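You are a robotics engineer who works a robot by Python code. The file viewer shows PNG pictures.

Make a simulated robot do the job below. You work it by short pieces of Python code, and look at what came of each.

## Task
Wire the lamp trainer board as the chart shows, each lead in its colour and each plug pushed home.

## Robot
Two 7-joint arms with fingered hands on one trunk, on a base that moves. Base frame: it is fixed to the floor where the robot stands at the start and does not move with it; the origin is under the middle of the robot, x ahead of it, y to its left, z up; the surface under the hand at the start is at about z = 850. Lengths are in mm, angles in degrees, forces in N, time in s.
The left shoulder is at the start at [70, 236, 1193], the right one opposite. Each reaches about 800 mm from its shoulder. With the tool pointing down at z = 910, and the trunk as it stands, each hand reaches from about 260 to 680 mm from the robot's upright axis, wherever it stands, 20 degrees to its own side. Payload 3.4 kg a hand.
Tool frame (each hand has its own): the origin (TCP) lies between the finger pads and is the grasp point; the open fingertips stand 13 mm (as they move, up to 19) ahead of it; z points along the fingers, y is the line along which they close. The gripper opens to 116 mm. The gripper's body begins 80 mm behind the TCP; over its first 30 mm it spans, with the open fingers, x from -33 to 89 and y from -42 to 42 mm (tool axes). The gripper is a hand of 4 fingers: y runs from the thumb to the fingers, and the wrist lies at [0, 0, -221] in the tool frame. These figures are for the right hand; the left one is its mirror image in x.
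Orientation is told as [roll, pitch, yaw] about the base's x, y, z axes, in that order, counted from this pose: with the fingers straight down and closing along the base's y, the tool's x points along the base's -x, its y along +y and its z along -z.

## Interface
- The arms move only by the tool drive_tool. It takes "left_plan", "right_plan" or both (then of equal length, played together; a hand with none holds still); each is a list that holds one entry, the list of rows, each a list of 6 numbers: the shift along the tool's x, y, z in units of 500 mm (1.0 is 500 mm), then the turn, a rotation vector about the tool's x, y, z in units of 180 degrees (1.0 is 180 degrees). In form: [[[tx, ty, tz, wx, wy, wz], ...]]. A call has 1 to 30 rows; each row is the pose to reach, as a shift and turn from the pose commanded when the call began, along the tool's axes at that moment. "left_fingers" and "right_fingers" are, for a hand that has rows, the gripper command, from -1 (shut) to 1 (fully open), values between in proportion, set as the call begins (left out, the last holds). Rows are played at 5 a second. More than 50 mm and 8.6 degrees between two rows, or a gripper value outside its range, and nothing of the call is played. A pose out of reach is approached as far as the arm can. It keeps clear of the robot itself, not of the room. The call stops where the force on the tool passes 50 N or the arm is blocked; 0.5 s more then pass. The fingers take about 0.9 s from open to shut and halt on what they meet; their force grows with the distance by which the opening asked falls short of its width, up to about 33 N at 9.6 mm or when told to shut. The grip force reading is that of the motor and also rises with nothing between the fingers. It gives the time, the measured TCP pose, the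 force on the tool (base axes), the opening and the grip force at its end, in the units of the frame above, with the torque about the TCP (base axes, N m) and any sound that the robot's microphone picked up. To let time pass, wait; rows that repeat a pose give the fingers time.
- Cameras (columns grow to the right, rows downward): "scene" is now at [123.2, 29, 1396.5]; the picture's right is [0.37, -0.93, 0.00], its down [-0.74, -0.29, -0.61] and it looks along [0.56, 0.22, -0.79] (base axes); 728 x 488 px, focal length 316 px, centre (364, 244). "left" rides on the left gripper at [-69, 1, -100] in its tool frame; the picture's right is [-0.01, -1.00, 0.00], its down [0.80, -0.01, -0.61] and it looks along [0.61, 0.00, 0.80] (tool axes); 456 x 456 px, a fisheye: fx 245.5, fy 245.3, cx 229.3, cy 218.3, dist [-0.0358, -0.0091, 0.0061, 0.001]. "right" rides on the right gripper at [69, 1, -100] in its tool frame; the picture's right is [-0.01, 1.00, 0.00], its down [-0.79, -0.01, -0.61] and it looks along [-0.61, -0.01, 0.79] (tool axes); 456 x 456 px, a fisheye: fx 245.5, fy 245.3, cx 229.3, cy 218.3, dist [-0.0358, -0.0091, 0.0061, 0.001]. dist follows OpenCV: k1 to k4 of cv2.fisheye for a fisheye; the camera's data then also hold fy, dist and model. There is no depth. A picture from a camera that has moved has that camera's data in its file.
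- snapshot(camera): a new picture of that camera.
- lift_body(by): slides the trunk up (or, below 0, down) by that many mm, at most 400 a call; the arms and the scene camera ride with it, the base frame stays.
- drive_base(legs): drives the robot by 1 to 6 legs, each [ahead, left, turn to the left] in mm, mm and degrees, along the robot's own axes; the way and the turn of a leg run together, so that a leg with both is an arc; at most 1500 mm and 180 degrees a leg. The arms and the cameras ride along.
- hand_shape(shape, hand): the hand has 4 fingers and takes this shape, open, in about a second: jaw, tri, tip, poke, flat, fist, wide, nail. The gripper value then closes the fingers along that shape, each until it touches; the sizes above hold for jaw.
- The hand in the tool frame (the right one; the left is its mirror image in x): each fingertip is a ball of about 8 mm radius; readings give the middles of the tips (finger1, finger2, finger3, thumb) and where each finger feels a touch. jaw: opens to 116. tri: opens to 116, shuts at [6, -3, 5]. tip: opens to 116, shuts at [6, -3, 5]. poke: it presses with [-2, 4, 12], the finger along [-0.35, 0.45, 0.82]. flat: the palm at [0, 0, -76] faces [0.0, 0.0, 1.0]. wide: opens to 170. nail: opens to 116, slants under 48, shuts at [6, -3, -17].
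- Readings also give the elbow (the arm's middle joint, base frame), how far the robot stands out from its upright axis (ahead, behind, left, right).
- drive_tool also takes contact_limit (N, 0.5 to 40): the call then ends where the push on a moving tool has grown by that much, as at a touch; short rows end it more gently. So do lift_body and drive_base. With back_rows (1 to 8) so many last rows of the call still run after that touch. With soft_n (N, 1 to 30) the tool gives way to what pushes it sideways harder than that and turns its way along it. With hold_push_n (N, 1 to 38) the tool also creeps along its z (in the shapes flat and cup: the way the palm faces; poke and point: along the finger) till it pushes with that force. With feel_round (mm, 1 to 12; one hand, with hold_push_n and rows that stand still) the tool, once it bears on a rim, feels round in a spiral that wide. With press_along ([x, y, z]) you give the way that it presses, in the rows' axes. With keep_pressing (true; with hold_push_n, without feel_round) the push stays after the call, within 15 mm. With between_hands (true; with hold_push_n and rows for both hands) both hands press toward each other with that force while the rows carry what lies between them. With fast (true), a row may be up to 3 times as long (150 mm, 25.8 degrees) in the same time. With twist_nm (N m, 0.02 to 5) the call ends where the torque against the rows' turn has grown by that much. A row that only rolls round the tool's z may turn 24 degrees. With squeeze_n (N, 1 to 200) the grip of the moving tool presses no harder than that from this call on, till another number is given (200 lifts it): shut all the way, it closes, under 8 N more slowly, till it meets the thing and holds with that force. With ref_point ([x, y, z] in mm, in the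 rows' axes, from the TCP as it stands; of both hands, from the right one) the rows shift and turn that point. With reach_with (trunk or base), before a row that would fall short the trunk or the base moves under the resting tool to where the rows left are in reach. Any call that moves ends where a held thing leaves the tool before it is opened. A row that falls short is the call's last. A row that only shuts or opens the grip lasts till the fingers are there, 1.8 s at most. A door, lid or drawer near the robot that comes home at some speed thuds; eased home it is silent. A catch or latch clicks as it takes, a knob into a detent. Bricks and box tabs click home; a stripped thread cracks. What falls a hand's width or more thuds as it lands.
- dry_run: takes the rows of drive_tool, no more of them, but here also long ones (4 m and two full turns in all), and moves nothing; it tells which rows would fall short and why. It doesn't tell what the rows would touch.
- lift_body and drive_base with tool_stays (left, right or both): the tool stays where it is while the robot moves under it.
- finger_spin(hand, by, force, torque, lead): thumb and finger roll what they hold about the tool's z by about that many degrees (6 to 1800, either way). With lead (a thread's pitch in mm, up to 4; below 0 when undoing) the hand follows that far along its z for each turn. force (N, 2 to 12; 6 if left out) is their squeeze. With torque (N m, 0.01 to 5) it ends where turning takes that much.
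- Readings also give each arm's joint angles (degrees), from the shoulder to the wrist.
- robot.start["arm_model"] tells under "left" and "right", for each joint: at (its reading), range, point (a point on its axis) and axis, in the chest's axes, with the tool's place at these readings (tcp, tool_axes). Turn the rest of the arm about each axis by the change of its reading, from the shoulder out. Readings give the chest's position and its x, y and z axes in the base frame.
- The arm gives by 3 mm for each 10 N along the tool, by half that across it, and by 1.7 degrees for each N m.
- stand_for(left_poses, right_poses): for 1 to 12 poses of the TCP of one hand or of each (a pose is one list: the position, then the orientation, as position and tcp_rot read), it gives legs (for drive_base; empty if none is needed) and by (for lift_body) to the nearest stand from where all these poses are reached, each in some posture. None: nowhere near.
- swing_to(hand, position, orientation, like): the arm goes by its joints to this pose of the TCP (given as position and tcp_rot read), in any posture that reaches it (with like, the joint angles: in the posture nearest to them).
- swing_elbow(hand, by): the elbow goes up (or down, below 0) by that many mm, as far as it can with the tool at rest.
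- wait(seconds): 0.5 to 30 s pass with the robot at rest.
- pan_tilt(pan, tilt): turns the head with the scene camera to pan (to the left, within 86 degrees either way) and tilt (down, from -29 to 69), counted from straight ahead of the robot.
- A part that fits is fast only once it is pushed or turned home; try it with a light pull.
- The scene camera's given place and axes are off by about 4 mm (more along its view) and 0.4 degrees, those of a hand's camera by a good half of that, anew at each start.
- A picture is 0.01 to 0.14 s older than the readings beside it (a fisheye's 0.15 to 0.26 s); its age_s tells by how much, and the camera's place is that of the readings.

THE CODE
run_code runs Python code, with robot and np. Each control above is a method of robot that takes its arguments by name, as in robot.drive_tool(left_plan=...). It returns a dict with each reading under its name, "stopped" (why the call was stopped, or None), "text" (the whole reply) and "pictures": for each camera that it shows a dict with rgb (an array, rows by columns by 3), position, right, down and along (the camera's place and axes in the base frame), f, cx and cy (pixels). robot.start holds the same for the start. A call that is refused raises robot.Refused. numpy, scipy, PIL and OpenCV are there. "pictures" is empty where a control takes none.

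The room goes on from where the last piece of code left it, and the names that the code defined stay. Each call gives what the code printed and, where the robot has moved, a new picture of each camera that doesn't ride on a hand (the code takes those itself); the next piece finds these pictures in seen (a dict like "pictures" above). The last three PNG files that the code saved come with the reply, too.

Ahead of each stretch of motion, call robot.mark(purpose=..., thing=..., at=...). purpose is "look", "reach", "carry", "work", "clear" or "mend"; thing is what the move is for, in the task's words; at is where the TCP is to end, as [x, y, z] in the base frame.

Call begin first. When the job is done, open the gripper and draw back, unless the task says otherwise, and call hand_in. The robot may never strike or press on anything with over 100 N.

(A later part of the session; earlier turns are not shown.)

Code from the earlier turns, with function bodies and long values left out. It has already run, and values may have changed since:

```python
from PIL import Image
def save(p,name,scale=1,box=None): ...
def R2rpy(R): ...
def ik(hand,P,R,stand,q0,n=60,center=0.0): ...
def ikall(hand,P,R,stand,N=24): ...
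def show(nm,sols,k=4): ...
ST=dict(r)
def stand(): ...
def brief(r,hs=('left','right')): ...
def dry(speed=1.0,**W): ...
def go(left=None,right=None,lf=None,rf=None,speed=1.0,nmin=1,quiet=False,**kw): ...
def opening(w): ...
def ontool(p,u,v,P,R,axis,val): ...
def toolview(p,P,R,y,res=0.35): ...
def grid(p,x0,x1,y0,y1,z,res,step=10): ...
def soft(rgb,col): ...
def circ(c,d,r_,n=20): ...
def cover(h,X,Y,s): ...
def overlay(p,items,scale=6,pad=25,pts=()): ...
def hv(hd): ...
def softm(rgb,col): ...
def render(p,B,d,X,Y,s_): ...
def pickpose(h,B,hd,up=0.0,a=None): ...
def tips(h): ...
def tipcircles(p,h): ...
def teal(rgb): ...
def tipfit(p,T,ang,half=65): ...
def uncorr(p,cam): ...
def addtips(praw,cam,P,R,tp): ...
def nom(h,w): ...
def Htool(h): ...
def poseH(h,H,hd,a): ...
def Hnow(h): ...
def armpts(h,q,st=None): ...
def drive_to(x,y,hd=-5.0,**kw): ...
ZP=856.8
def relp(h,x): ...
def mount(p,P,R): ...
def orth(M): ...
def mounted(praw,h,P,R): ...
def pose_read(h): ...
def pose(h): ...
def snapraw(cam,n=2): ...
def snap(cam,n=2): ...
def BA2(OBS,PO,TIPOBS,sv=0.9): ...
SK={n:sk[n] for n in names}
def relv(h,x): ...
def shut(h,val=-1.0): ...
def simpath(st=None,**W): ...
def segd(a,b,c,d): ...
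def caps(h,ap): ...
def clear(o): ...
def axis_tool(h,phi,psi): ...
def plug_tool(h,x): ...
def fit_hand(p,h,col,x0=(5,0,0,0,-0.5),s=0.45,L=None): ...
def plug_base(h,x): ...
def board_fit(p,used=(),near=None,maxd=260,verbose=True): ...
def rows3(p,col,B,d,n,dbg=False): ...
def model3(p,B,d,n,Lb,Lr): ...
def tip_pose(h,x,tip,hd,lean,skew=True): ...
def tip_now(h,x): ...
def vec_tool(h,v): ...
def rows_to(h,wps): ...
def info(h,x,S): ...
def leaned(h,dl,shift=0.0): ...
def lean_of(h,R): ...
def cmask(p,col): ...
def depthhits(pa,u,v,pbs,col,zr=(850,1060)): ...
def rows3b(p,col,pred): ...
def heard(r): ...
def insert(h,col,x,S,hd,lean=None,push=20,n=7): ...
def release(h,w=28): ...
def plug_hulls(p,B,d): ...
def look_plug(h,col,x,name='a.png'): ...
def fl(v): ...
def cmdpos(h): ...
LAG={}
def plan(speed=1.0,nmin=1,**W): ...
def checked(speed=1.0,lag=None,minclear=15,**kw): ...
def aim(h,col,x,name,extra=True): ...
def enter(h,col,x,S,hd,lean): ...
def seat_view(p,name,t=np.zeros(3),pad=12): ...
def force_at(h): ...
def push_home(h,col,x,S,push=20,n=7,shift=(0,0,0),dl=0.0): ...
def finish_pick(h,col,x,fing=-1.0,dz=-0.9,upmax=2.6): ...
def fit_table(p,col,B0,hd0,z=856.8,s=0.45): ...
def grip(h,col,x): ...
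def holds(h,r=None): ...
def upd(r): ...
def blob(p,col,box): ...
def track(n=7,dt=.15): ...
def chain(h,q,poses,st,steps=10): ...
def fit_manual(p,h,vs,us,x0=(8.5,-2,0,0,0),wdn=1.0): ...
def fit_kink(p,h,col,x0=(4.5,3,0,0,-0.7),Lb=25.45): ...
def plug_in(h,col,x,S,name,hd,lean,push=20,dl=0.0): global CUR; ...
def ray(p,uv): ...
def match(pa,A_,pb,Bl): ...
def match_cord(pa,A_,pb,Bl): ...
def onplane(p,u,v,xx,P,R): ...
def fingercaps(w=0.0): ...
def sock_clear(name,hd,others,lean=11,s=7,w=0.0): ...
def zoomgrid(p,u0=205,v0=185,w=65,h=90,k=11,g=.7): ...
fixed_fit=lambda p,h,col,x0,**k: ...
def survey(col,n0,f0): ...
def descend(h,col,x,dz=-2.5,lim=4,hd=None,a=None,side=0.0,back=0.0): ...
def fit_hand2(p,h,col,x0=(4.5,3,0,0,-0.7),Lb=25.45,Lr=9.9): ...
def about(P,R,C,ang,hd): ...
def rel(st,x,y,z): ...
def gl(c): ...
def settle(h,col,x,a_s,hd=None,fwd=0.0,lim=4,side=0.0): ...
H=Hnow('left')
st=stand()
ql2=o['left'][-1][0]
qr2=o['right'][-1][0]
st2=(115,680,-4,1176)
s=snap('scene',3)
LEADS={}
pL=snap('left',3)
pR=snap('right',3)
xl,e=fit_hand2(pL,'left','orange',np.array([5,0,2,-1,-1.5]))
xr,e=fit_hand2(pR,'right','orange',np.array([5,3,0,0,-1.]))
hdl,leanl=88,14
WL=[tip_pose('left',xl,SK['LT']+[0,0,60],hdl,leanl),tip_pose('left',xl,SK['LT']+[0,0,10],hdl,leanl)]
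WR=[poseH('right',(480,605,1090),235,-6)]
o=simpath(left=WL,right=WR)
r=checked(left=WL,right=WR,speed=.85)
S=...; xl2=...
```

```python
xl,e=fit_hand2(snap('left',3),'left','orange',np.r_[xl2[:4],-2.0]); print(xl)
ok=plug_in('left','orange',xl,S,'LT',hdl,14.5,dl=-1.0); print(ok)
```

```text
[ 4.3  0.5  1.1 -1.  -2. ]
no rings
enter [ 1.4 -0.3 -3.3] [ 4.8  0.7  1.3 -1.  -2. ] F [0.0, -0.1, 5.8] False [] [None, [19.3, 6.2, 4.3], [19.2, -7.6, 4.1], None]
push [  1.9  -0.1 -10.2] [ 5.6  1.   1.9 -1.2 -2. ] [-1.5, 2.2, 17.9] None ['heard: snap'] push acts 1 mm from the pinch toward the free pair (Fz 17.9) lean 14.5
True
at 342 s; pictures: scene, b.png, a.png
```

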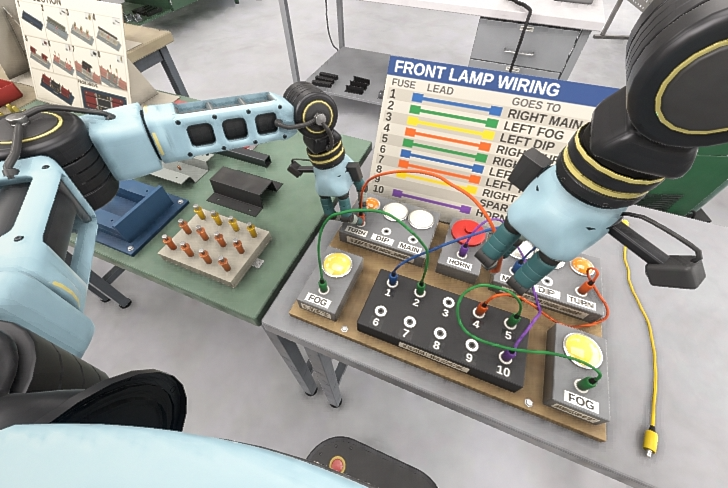

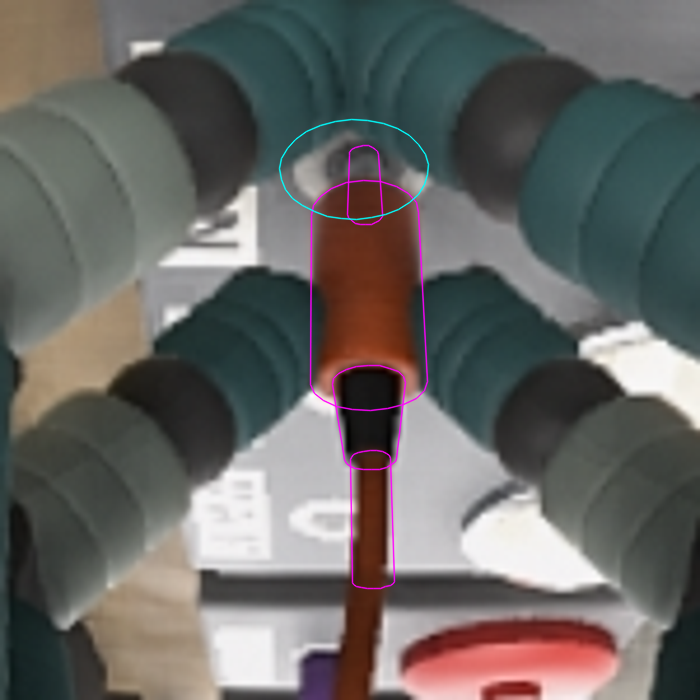

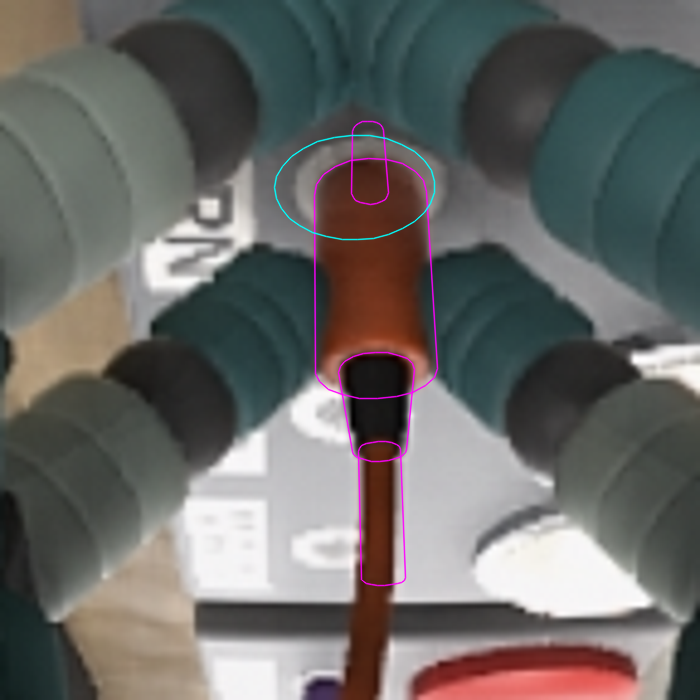

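```python
H=Hnow('left')
robot.mark(purpose="clear", thing="orange plug in LEFT TURN", at=[600,900,1130])
release('left',26)
pR=snap('right',3); xr,e=fit_hand2(pR,'right','orange',xr); print(xr,e); holds('right')
hdr,leanr=215,16
WL=[poseH('left',H+[0,20,80],88,-10),poseH('left',(590,900,1130),70,18)]
WR=[poseH('right',(435,672,1055),225,-10),tip_pose('right',xr,SK['7']+[-18,10,55],hdr,leanr),tip_pose('right',xr,SK['7']+[0,0,10],hdr,leanr)]
o=simpath(left=WL,right=WR); clear(o)
robot.mark(purpose="carry", thing="orange plug to fuse socket 7", at=fl(WR[-1][0]))
r=checked(left=WL,right=WR,speed=.75)
if r: holds('right'); xr2,S=aim('right','orange',xr,'7'); print(cmdpos('right')-pose('right')[0])
```

```text
[ 4.6  4.9 -4.5  0.4 -1. ] [ 0.  0. -0. 12.]
right holds: half gap 6.8, offset 0.4
left max err 0.0 min margin 4 end q [ 122.   51. -100.  101.  -83.  111.   30.] elbow [ 381. 1077. 1280.]
right max err 0.0 min margin 15 end q [ 94.  25. -99. 127.  76. -71. -23.] elbow [ 420.  317. 1194.]
clearance [222. 213. 201. 196. 207. 217. 226.]
left [594.1, 916.7, 1138.2] [0.0, -17.9, 70.2] F [-0.2, -0.2, -0.5] w 26.7 g 0.1 q [123.0, 51.0, -100.0, 102.0, -82.0, 111.0, 31.0]
right [445.4, 667.8, 941.5] [4.6, -15.9, 34.0] F [-0.2, -0.1, -0.6] w 2.3 g 33.6 q [91.0, 26.0, -96.0, 128.0, 75.0, -74.0, -24.0]
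t 346.2 stopped None chest [116.9, 666.1, 1178.6] ['right_touch: [-, [-19.5, 6.3, 5.1], [-19.3, -7.9, 3.5], -]', "left joints allow a turn about the tool's z of: [200.0, -140.0]", "right joints allow a turn about the tool's z of: [220.0, -150.0]"]
right holds: half gap 7.1, offset 0.4
board shift [ 0.3  0.5 -0.2] [('8', 0.9, [0.1, 0.0]), ('9', 0.9, [-0.1, -0.0])]
[ 4.7  5.3 -3.3  0.3 -1. ] [ 0.  -0.   0.1 12. ] tip-socket [-2.7 -0.3 11.4] axis [-0.103, -0.047, -0.994]
[ 1.6  1.3 -1. ]
at 346 s; pictures: scene, a.png, h.png
```

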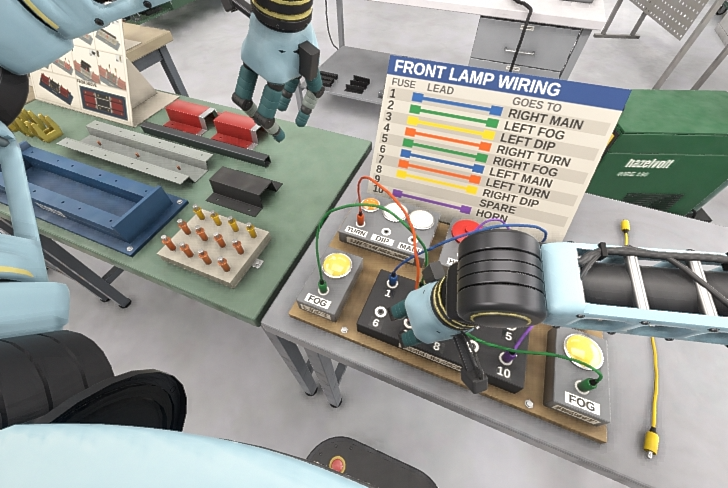

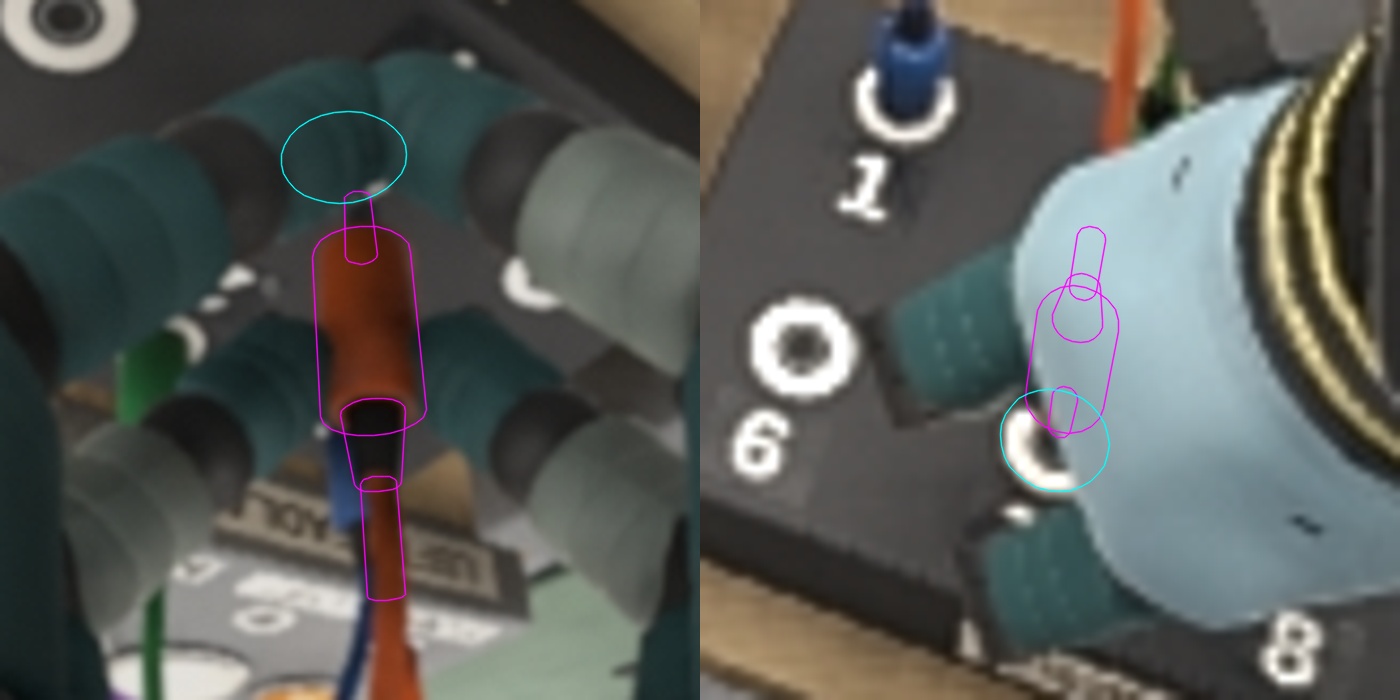

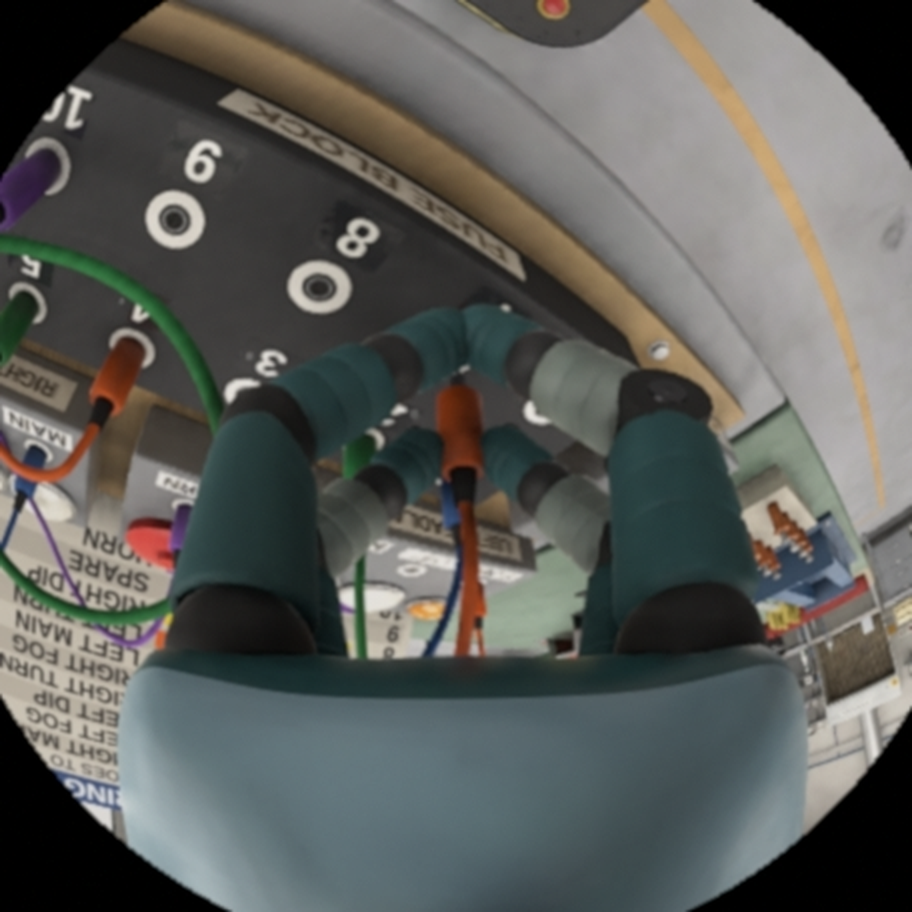

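```python
def lagfix(h): d=cmdpos(h)-pose(h)[0]; return -0.7*np.r_[d[:2],0]
xr,S=aim('right','orange',xr2,'7')
ok=plug_in('right','orange',xr,S+lagfix('right'),'7',hdr,20,dl=-4.5); print(ok)
```

```text
board shift [ 0.3  0.5 -0.2] [('8', 0.9, [0.1, 0.0]), ('9', 0.9, [-0.1, -0.0])]
[ 4.7  5.2 -3.3  0.3 -1. ] [ 0.  -0.   0.1 12. ] tip-socket [-2.6 -0.3 11.4] axis [-0.101, -0.047, -0.994]
enter [ 0.5 -0.3 -3.7] [ 4.9  5.2 -3.4  0.3 -1. ] F [0.4, -1.2, 5.8] False [] [None, [-19.6, 7.2, 5.4], [-18.7, -6.2, 3.8], None]
push [ 0.3  0.3 -9.5] [ 5.5  1.1 -3.9  0.3 -1. ] [2.6, 1.6, 20.5] None ['heard: snap'] push acts 13 mm from the pinch toward the free pair (Fz 20.5) lean 16.5
True
at 350 s; pictures: scene, h.png, b.png, a.png
```

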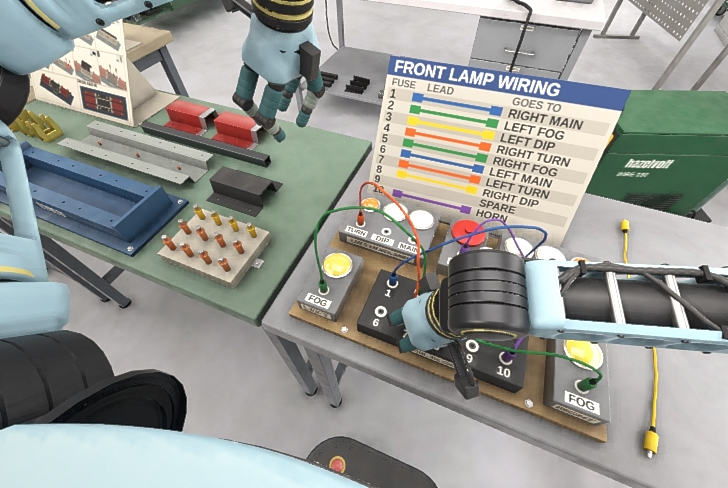

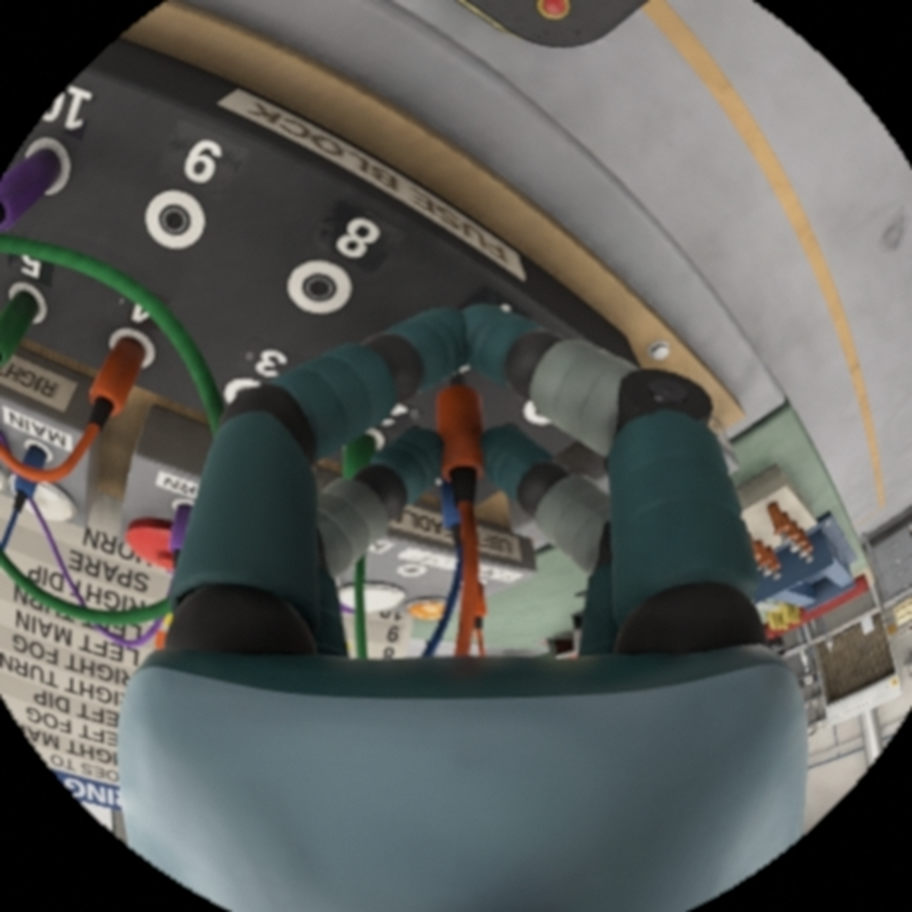

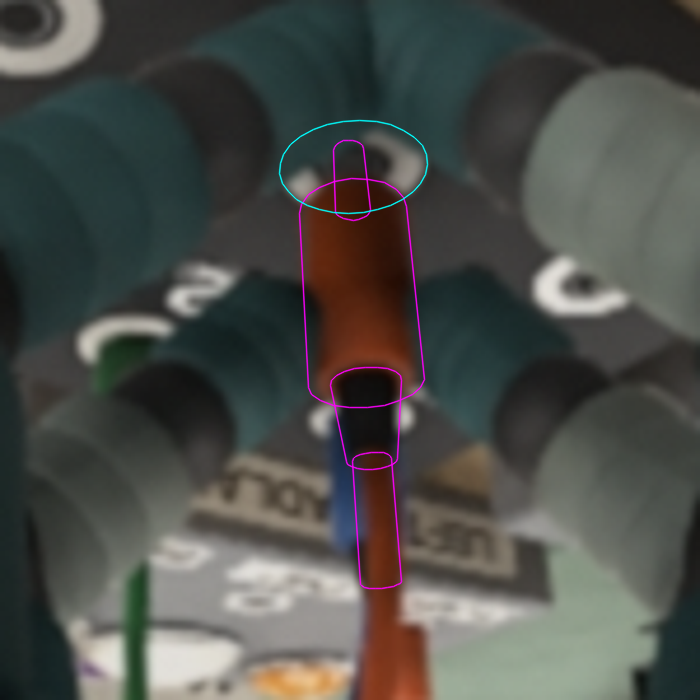

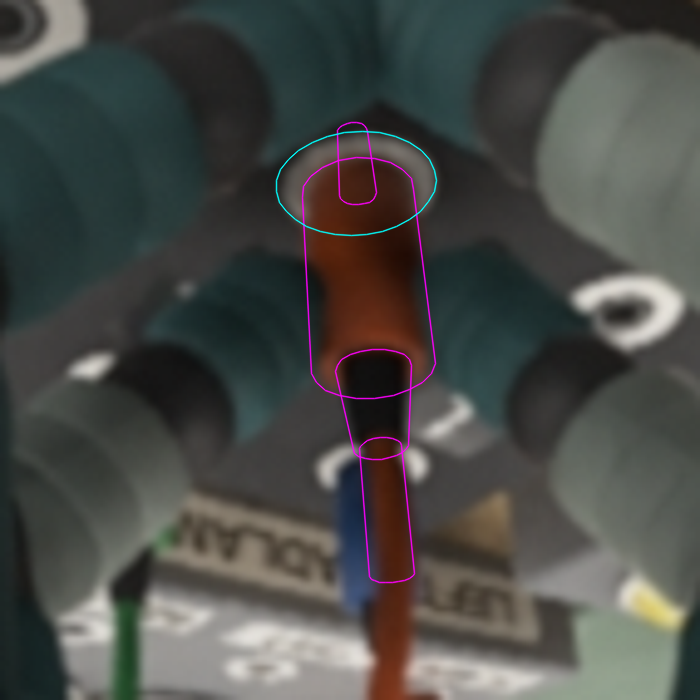

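```python
H=Hnow('right')
robot.mark(purpose="clear", thing="orange plug in fuse socket 7", at=[470,520,1100])
release('right',24)
r=checked(right=[poseH('right',H+[-22,-2,75],213,-13),poseH('right',(435,640,1075),208,-6),poseH('right',(490,520,1100),198,5)])
ps=snap('scene',3); save(ps,'s.png',2)
ql=np.array(ST['left_joint angles'],float); xn,xf=LEADS['Y1']
for st in [(165,365,-4,1178),(165,330,-4,1178),(165,370,-14,1178)]:
    print(st); chain('left',ql,[('a',poseH('left',(680,560,1120),45,35)),('stage',poseH('left',(720,470,1080),25,50)),('b',poseH('left',(790,360,1010),3,64)),('far',pickpose('left',xf[:2],xf[2]))],st)
    show('far',ikall('left',*pickpose('left',xf[:2],xf[2]),st))
```

```text
right [471.0, 511.3, 1103.3] [0.3, 5.3, 18.2] F [0.3, -0.2, 0.3] w 22.8 g 0.1 q [109.0, 42.0, -84.0, 113.0, 116.0, -105.0, -37.0]
t 353.0 stopped None chest [116.6, 666.6, 1177.1] ["right joints allow a turn about the tool's z of: [240.0, -140.0]"]
(165, 365, -4, 1178)
  a        err 0.0 (max 0.0) margin 16 (min 6) [ 129.   41. -111.  107.  -94.   99.   17.] elbow [ 444.  742. 1311.]
  stage    err 0.0 (max 0.0) margin 25 (min 17) [ 122.   28. -113.  110. -114.   90.   19.] elbow [ 482.  685. 1303.]
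  b        err 0.0 (max 0.0) margin 21 (min 21) [ 108.   14. -119.   98. -143.   73.   21.] elbow [ 518.  617. 1250.]
  far      err 0.0 (max 0.0) margin 0 (min 0) [  89.  -10. -141.   65. -164.   57.   44.] elbow [ 515.  513. 1151.]
far 3
    [  76.    1. -118.   65.    1.  -59. -153.] m 19 elbow [ 515.  555. 1101.]
    [ 30.  -7. -43.  65. 135.  41. -25.] m 16 elbow [403. 530. 956.]
    [ 25. -13. -33.  65. -51. -36. 148.] m 10 elbow [382. 507. 952.]
(165, 330, -4, 1178)
  a        err 0.0 (max 0.0) margin 15 (min 6) [ 128.   48. -110.  110.  -97.  100.   13.] elbow [ 431.  733. 1297.]
  stage    err 0.0 (max 0.0) margin 25 (min 16) [ 120.   36. -111.  114. -117.   90.   15.] elbow [ 472.  685. 1290.]
  b        err 0.0 (max 0.0) margin 17 (min 17) [ 107.   22. -118.  103. -147.   73.   19.] elbow [ 514.  619. 1244.]
  far      err 1.4 (max 1.4) margin 0 (min 0) [  94.   -8. -147.   73. -164.   57.   51.] elbow [ 520.  489. 1173.]
far 3
    [  79.    7. -120.   73.   -1.  -60. -151.] m 21 elbow [ 520.  550. 1111.]
    [ 26.  -3. -39.  73. 138.  40. -31.] m 20 elbow [391. 518. 944.]
    [ 21. -10. -29.  73. -45. -34. 140.] m 13 elbow [369. 490. 939.]
(165, 370, -14, 1178)
  a        err 0.0 (max 0.0) margin 8 (min 5) [ 132.   57. -111.  117.  -96.  107.   20.] elbow [ 475.  756. 1287.]
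  stage    err 0.0 (max 0.0) margin 18 (min 9) [ 124.   43. -114.  120. -115.   97.   21.] elbow [ 516.  697. 1290.]
  b        err 0.0 (max 0.0) margin 19 (min 19) [ 109.   28. -120.  108. -145.   80.   23.] elbow [ 555.  626. 1248.]
  far      err 0.0 (max 0.0) margin 0 (min 0) [  93.    2. -144.   79. -164.   65.   49.] elbow [ 557.  507. 1172.]
far 3
    [  79.   15. -119.   79.    0.  -67. -150.] m 22 elbow [ 559.  563. 1111.]
    [ 17.  -9. -23.  79. -50. -38. 142.] m 14 elbow [382. 506. 930.]
    [  93.    2. -144.   79. -164.   65.   49.] m 0 elbow [ 557.  507. 1172.]
at 353 s; pictures: scene, s.png
```

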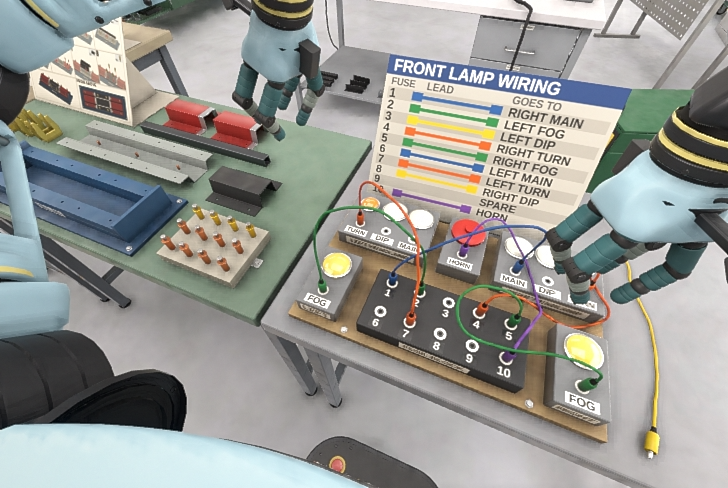

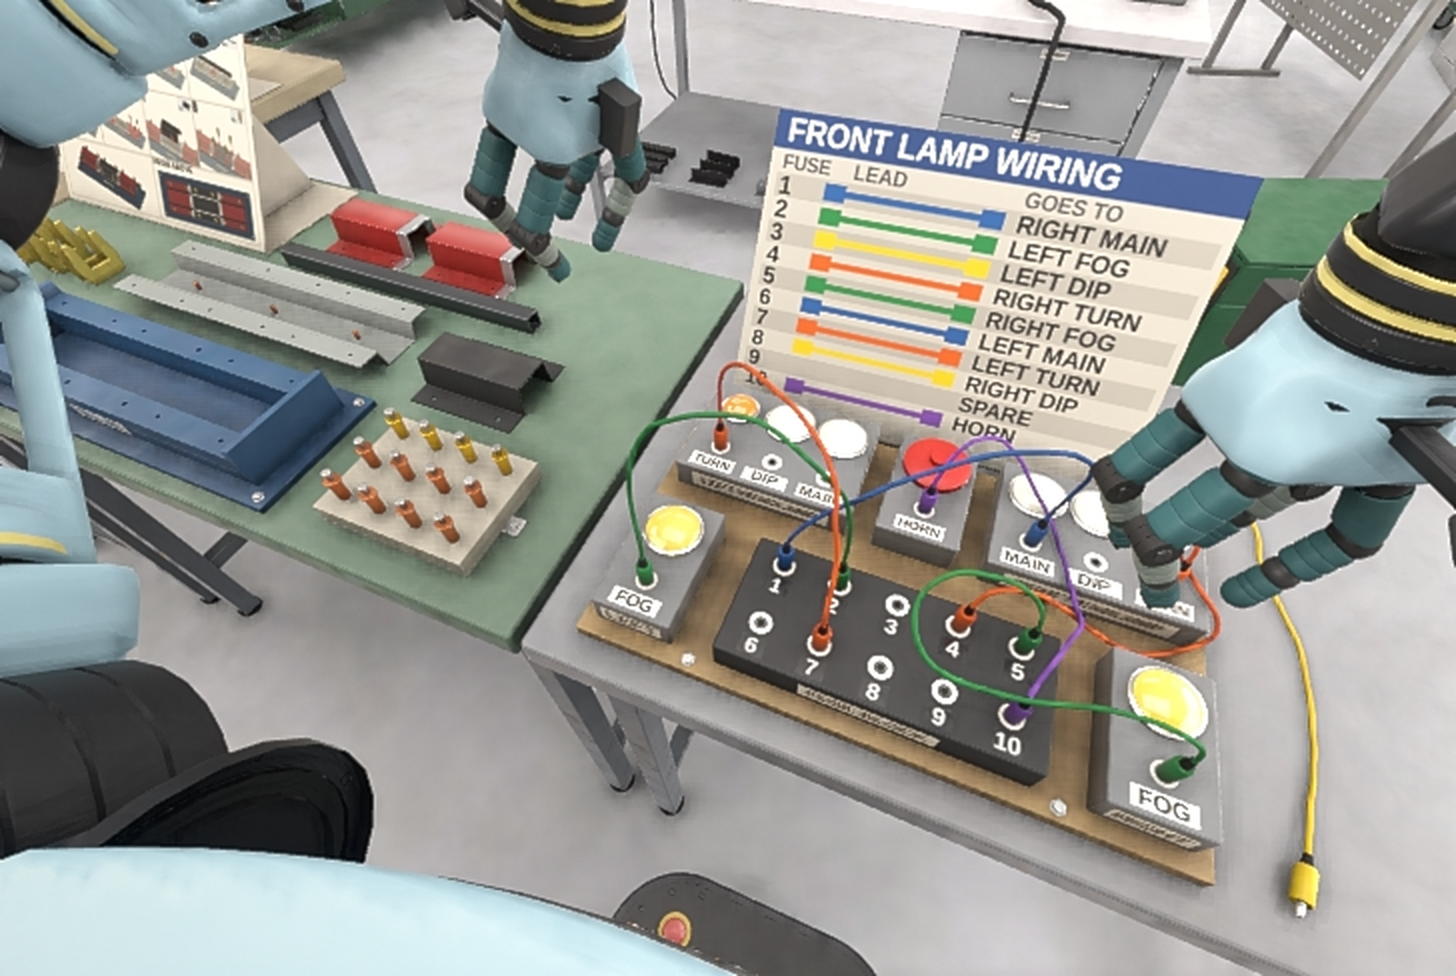

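```python
robot.mark(purpose="reach", thing="first yellow lead, near plug", at=[413,313,876])
r=drive_to(165,362,-4)
s=snap('scene',3); xn,e=fit_table(s,'yellow',xn[:2],xn[2],z=ZP); print(xn,e)
WR=[poseH('right',(480,265,1010),178,30),pickpose('right',xn[:2]+[6,-4],xn[2]+2,65,60),pickpose('right',xn[:2],xn[2],24)]
o=simpath(right=WR); clear(o)
r=checked(right=WR,rf=opening(24))
if r:
    xn,e=look_plug('right','yellow',xn,'b.png'); save(snap('right'),'h.png',2)
    if e<0.2: xn,e=descend('right','yellow',xn,dz=-3,lim=5,back=-0.3)
```

```text
stand [ 166.7  355.    -4.  1177.2] None
[418.9 310.7 162.3] 0.087472343190048
right max err 0.0 min margin 12 end q [ 63.  25. -92.  85. 136. -97. -18.] elbow [ 447.   10. 1057.]
clearance [243. 229. 222. 222. 220. 224. 234. 250. 271. 293. 307.]
right [411.8, 314.2, 901.4] [-1.1, 72.8, -18.6] F [-0.3, 0.7, -0.2] w 22.8 g 0.1 q [69.0, 25.0, -100.0, 87.0, 141.0, -93.0, -21.0]
t 357.8 stopped None chest [172.4, 360.3, 1176.0] ["right joints allow a turn about the tool's z of: [210.0, -160.0]"]
right [419.3 311.4 161.8] 0.11 back 7.3 side 0.5 up 24.8 dyaw 0.7
stopped F [-0.2, -1.4, 2.6] T [-0.04, -0.01, 0.04] [None, [-24.5, 21.0, 10.2], [-24.0, -22.1, 12.0], None]
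right [419.5 312.5 161.7] 0.12 back 3.7 side -2.6 up 0.7 dyaw 0.1
at 360 s; pictures: scene, b.png, h.png, a.png
```

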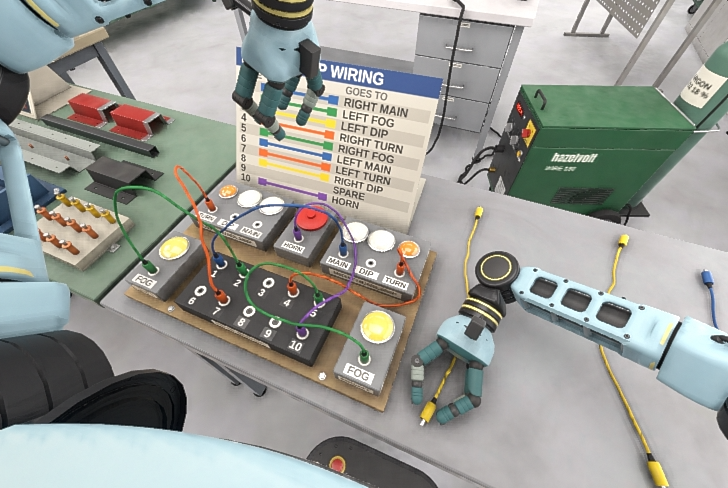

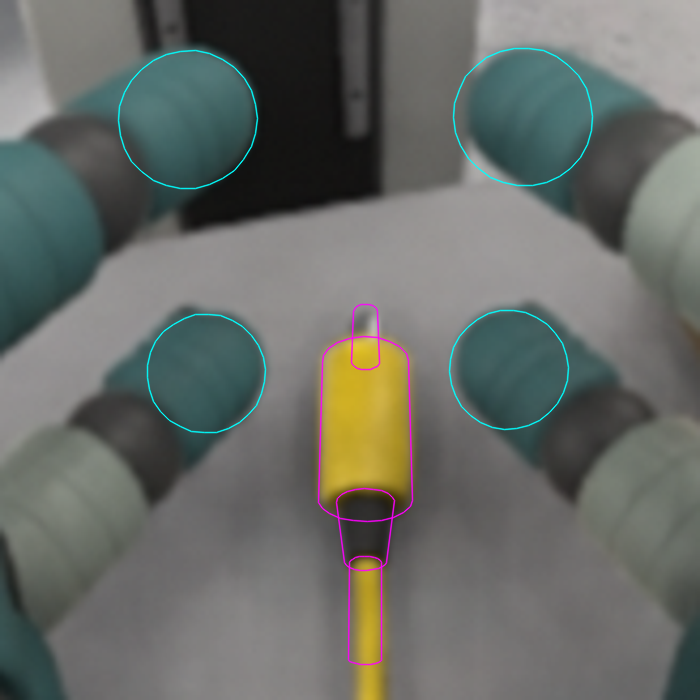

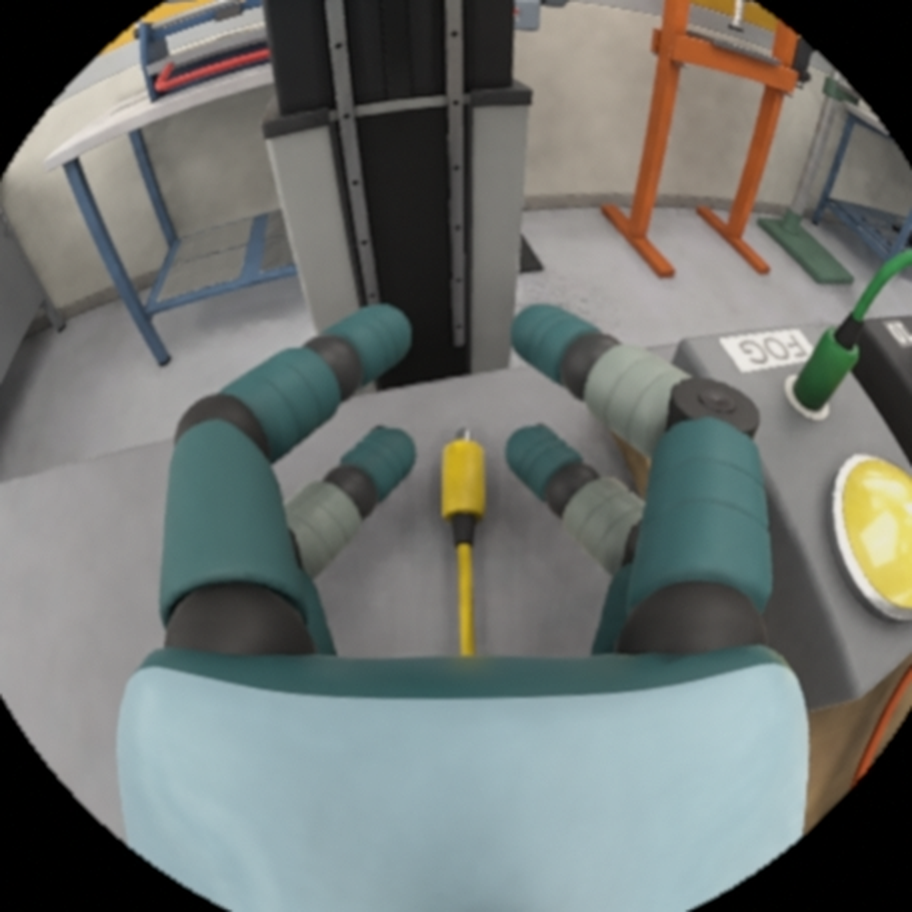

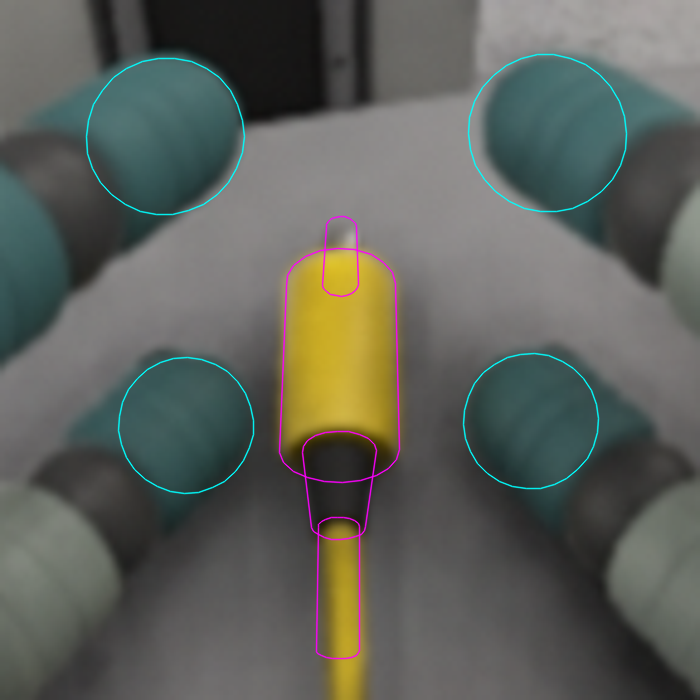

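```python
def nudge(h,x,back=5.3,dz=-0.3):
    v=relv(h,x); P,R=pose(h); d=(back-v[0])*hv(x[2])-v[1]*hv(x[2]+90)+[0,0,dz]
    if np.hypot(*d[:2])>1.4: upd(robot.drive_tool(**{h+'_plan':rows_to(h,[(P+d,R)]*2)}))
nudge('right',xn,5.6)
t=grip('right','yellow',xn); holds('right')
pR=snap('right',3); xr,e=fit_hand2(pR,'right','yellow',np.array([5,0,0,0,-1.])); print(xr,e)
Ps,Rs=poseH('left',(700,455,1095),28,50)
q1,er,m,el=ik('left',Ps,Rs,stand(),[121,24,-115,110,68,-92,-153],center=.05); print(np.round(q1),er,el)
q0=np.array(ST['left_joint angles'],float)
for u in np.linspace(0,1,9):
    p_,R_,pts=armpts('left',q0+(q1-q0)*u); print(np.round(p_),np.round(pts[5]),np.round(pts[3]))
print(R2rpy(Rs))
```

```text
grip 32.9 F [0.6, 0.0, -0.1] touch [None, [-18.8, 7.9, 4.1], [-18.1, -4.0, 4.1], None] [[18.7, 6.3, 3.9], [-19.7, 13.0, 3.8], [-18.4, -9.9, 4.2], [18.0, -3.0, 2.9]]
right holds: half gap 6.0, offset -0.5
[ 6.5  0.3  1.3  1.2 -1. ] [-0.   0.  -0.1 12. ]
[ 128.   24. -114.  111.   74.  -91. -157.] 1.7115689021072138e-08 [ 474.   663.5 1327.7]
[ 648.  610. 1142.] [ 624.  545. 1352.] [ 435.  772. 1280.]
[ 636.  474. 1127.] [ 620.  519. 1343.] [ 442.  760. 1287.]
[ 612.  353. 1163.] [ 614.  494. 1333.] [ 449.  748. 1293.]
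[ 611.  271. 1228.] [ 607.  471. 1322.] [ 455.  735. 1300.]
[ 650.  236. 1283.] [ 598.  449. 1310.] [ 460.  721. 1306.]
[ 713.  246. 1292.] [ 589.  429. 1298.] [ 465.  707. 1312.]
[ 764.  295. 1245.] [ 579.  411. 1284.] [ 469.  693. 1318.]
[ 765.  371. 1170.] [ 569.  394. 1270.] [ 472.  678. 1323.]
[ 708.  459. 1113.] [ 558.  379. 1255.] [ 474.  663. 1328.]
[  0. -50.  28.]
at 362 s; pictures: scene, a.png
```

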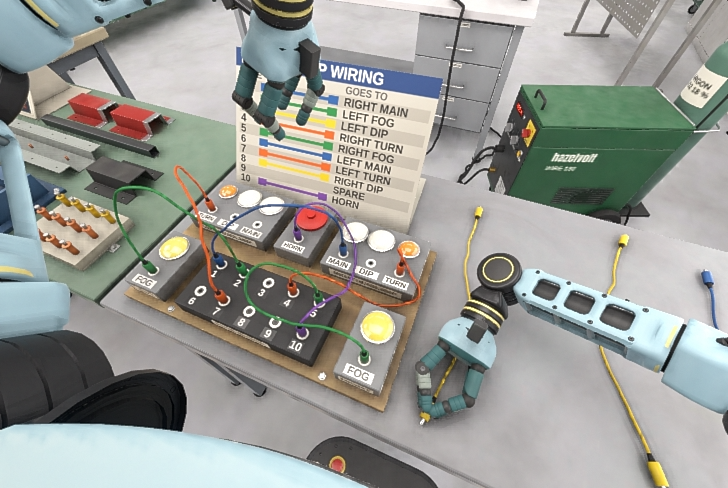

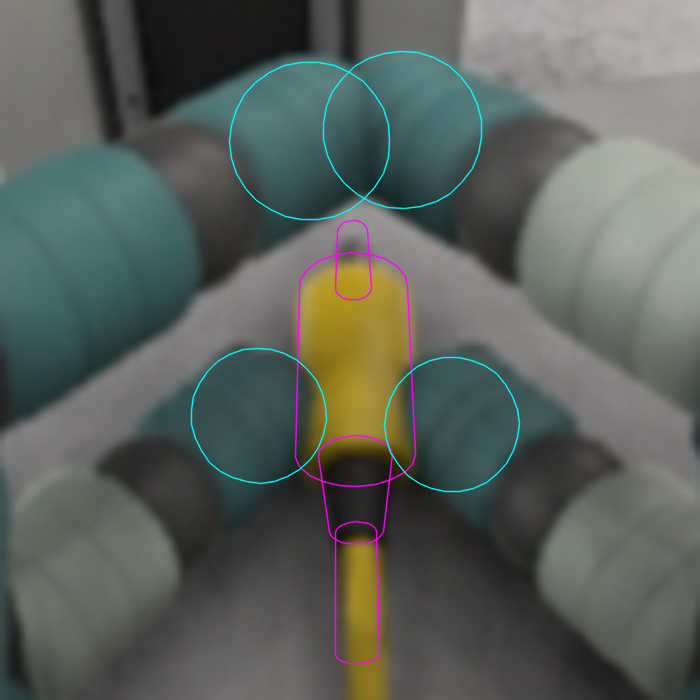

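```python
H=Hnow('right')
WR=[poseH('right',H+[6,-6,26],164,64),poseH('right',(465,205,928),180,0)]
WL=[poseH('left',(700,480,1110),35,42),poseH('left',(785,350,1020),3,62),pickpose('left',xf[:2],xf[2],32)]
LAG.update(left=3); o=simpath(left=WL,right=WR); clear(o); LAG.clear()
rr=dry(left=WL+[pickpose('left',xf[:2]+[0,20],xf[2],-3)],right=WR)
rr=dry(left=WL+[pickpose('left',xf[:2]+[15,-10],xf[2],-3)],right=WR)
for tgt in [((720,260,1150),10,55),((700,300,1150),15,50),((740,280,1100),5,60)]:
    Ps,Rs=poseH('left',*tgt); q1,er,m,el=ik('left',Ps,Rs,stand(),[121,24,-115,110,68,-92,-153],center=.05)
    pts_=np.array([armpts('left',q0+(q1-q0)*u)[0] for u in np.linspace(0,1,15)])
    print(tgt,np.round(q1),round(m),'dev',round(max(segd(p_,p_+1e-3,pts_[0],pts_[-1]) for p_ in pts_)),'max x',round(pts_[:,0].max()),'min z',round(pts_[:,2].min()))
```

```text
left max err 0.0 min margin 0 end q [  93.   -5. -136.   73. -164.   59.   40.] elbow [ 524.  528. 1172.]
right max err 0.0 min margin 1 end q [ 91.  53. -97. 143.  86. -86.  -4.] elbow [ 396.  -95. 1178.]
clearance [309. 287. 275. 258. 233. 210. 195. 178. 163. 155. 142. 123. 112. 111. 107. 102. 105. 107.]
16 every row is in reach
left fingertips at the last pose, as now bent (base frame): [[840.0, 322.0, 892.0], [830.0, 323.0, 855.0], [824.0, 282.0, 855.0], [834.0, 280.0, 892.0]]
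right fingertips at the last pose, as now bent (base frame): [[428.0, 211.0, 929.0], [466.0, 218.0, 929.0], [466.0, 195.0, 929.0], [429.0, 202.0, 930.0]]
15 every row is in reach
left fingertips at the last pose, as now bent (base frame): [[856.0, 292.0, 892.0], [845.0, 293.0, 855.0], [839.0, 252.0, 855.0], [849.0, 250.0, 892.0]]
right fingertips at the last pose, as now bent (base frame): [[428.0, 211.0, 929.0], [466.0, 218.0, 929.0], [466.0, 195.0, 929.0], [429.0, 202.0, 930.0]]
((720, 260, 1150), 10, 55) [ 127.   -5. -107.   80.   75.  -84. -172.] 0 dev 206 max x 772 min z 1133
((700, 300, 1150), 15, 50) [ 128.    1. -105.   87.   80.  -89. -169.] 3 dev 228 max x 765 min z 1134
((740, 280, 1100), 5, 60) [ 123.    0. -113.   91.   63.  -77. -164.] 8 dev 206 max x 766 min z 1119
at 362 s; pictures: scene
```

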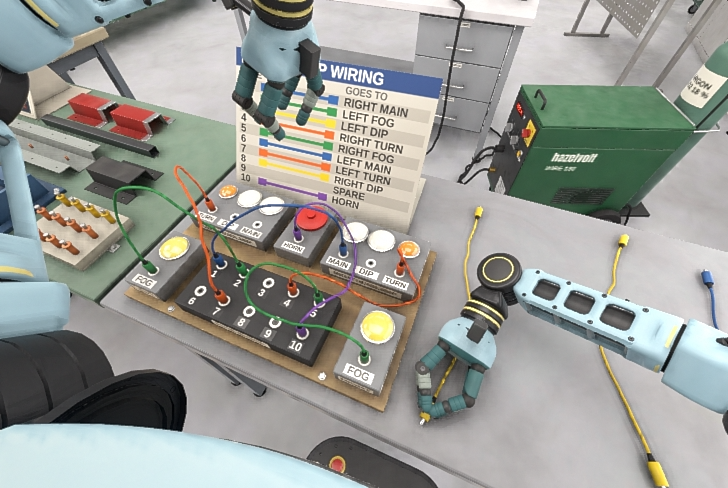

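```python
WR=[poseH('right',H+[6,-6,26],164,64),poseH('right',(476,215,928),180,0)]
WL=[poseH('left',(690,470,1115),35,42),poseH('left',(775,325,1020),2,62),pickpose('left',xf[:2]+[3,3],xf[2],32)]
robot.mark(purpose="reach", thing="first yellow lead, far plug", at=fl(pickpose('left',xf[:2],xf[2])[0]))
r=checked(lag={'left':3},left=WL,right=WR,lf=opening(26)); holds('right')
pL=snap('left'); save(pL,'l.png',2); Image.fromarray(grid(pL,750,910,210,380,ZP,.2)).save('b.png')
```

```text
left [829.8, 285.0, 909.3] [-0.2, -72.7, -8.9] F [0.9, 0.5, 0.3] w 27.2 g 0.0 q [94.0, -4.0, -136.0, 74.0, -164.0, 59.0, 40.0]
right [457.8, 213.7, 932.0] [0.5, 0.0, -0.1] F [0.3, 1.2, -0.4] w 1.3 g 33.4 q [100.0, 50.0, -104.0, 140.0, 88.0, -80.0, -4.0]
t 367.5 stopped None chest [171.1, 358.9, 1175.8] ['right_touch: [-, [-18.8, 8.2, 4.0], [-18.3, -5.9, 4.3], -]', "left joints allow a turn about the tool's z of: [220.0, -130.0]", "right joints allow a turn about the tool's z of: [170.0, -160.0]"]
right holds: half gap 7.0, offset -0.4
at 368 s; pictures: scene, l.png, b.png
```

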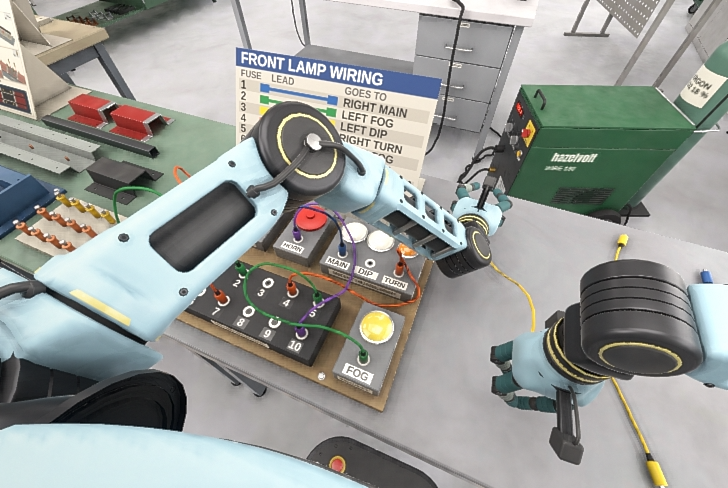

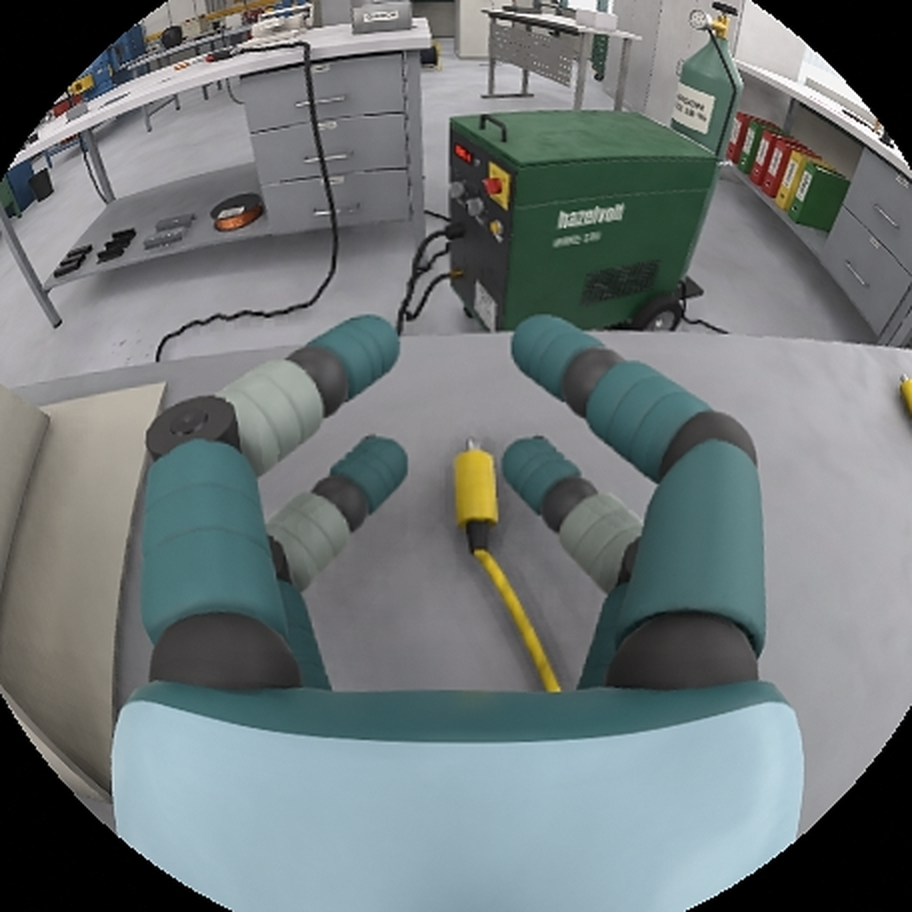

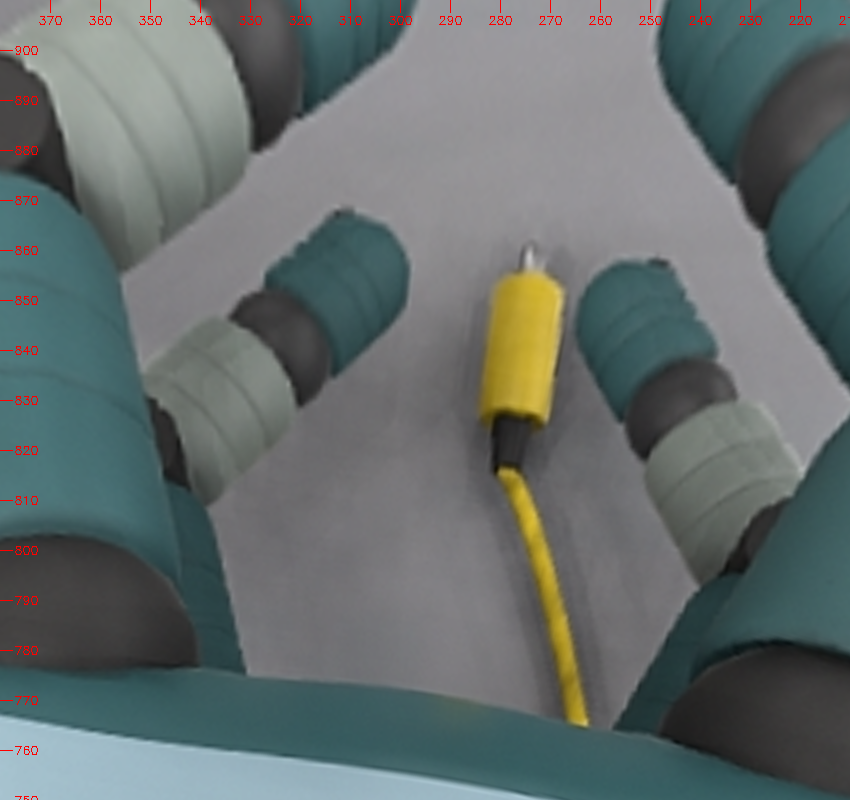

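```python
xf,e=look_plug('left','yellow',np.array([825,277.5,-7.]),'b.png')
if e<0.2:
    xf,e=descend('left','yellow',xf,dz=-3.2,lim=6,back=-0.7)
```

```text
left [826.  278.4  -6.7] 0.09 back 2.5 side 6.9 up 33.6 dyaw -2.5
stopped F [-0.2, 0.7, 1.9] T [0.01, 0.04, 0.0] [None, [25.5, 21.7, 7.6], [25.1, -22.7, 9.9], None]
left [825.  279.4  -7.2] 0.13 back 5.5 side 0.1 up -1.0 dyaw 0.7
at 370 s; pictures: scene, b.png, a.png
```

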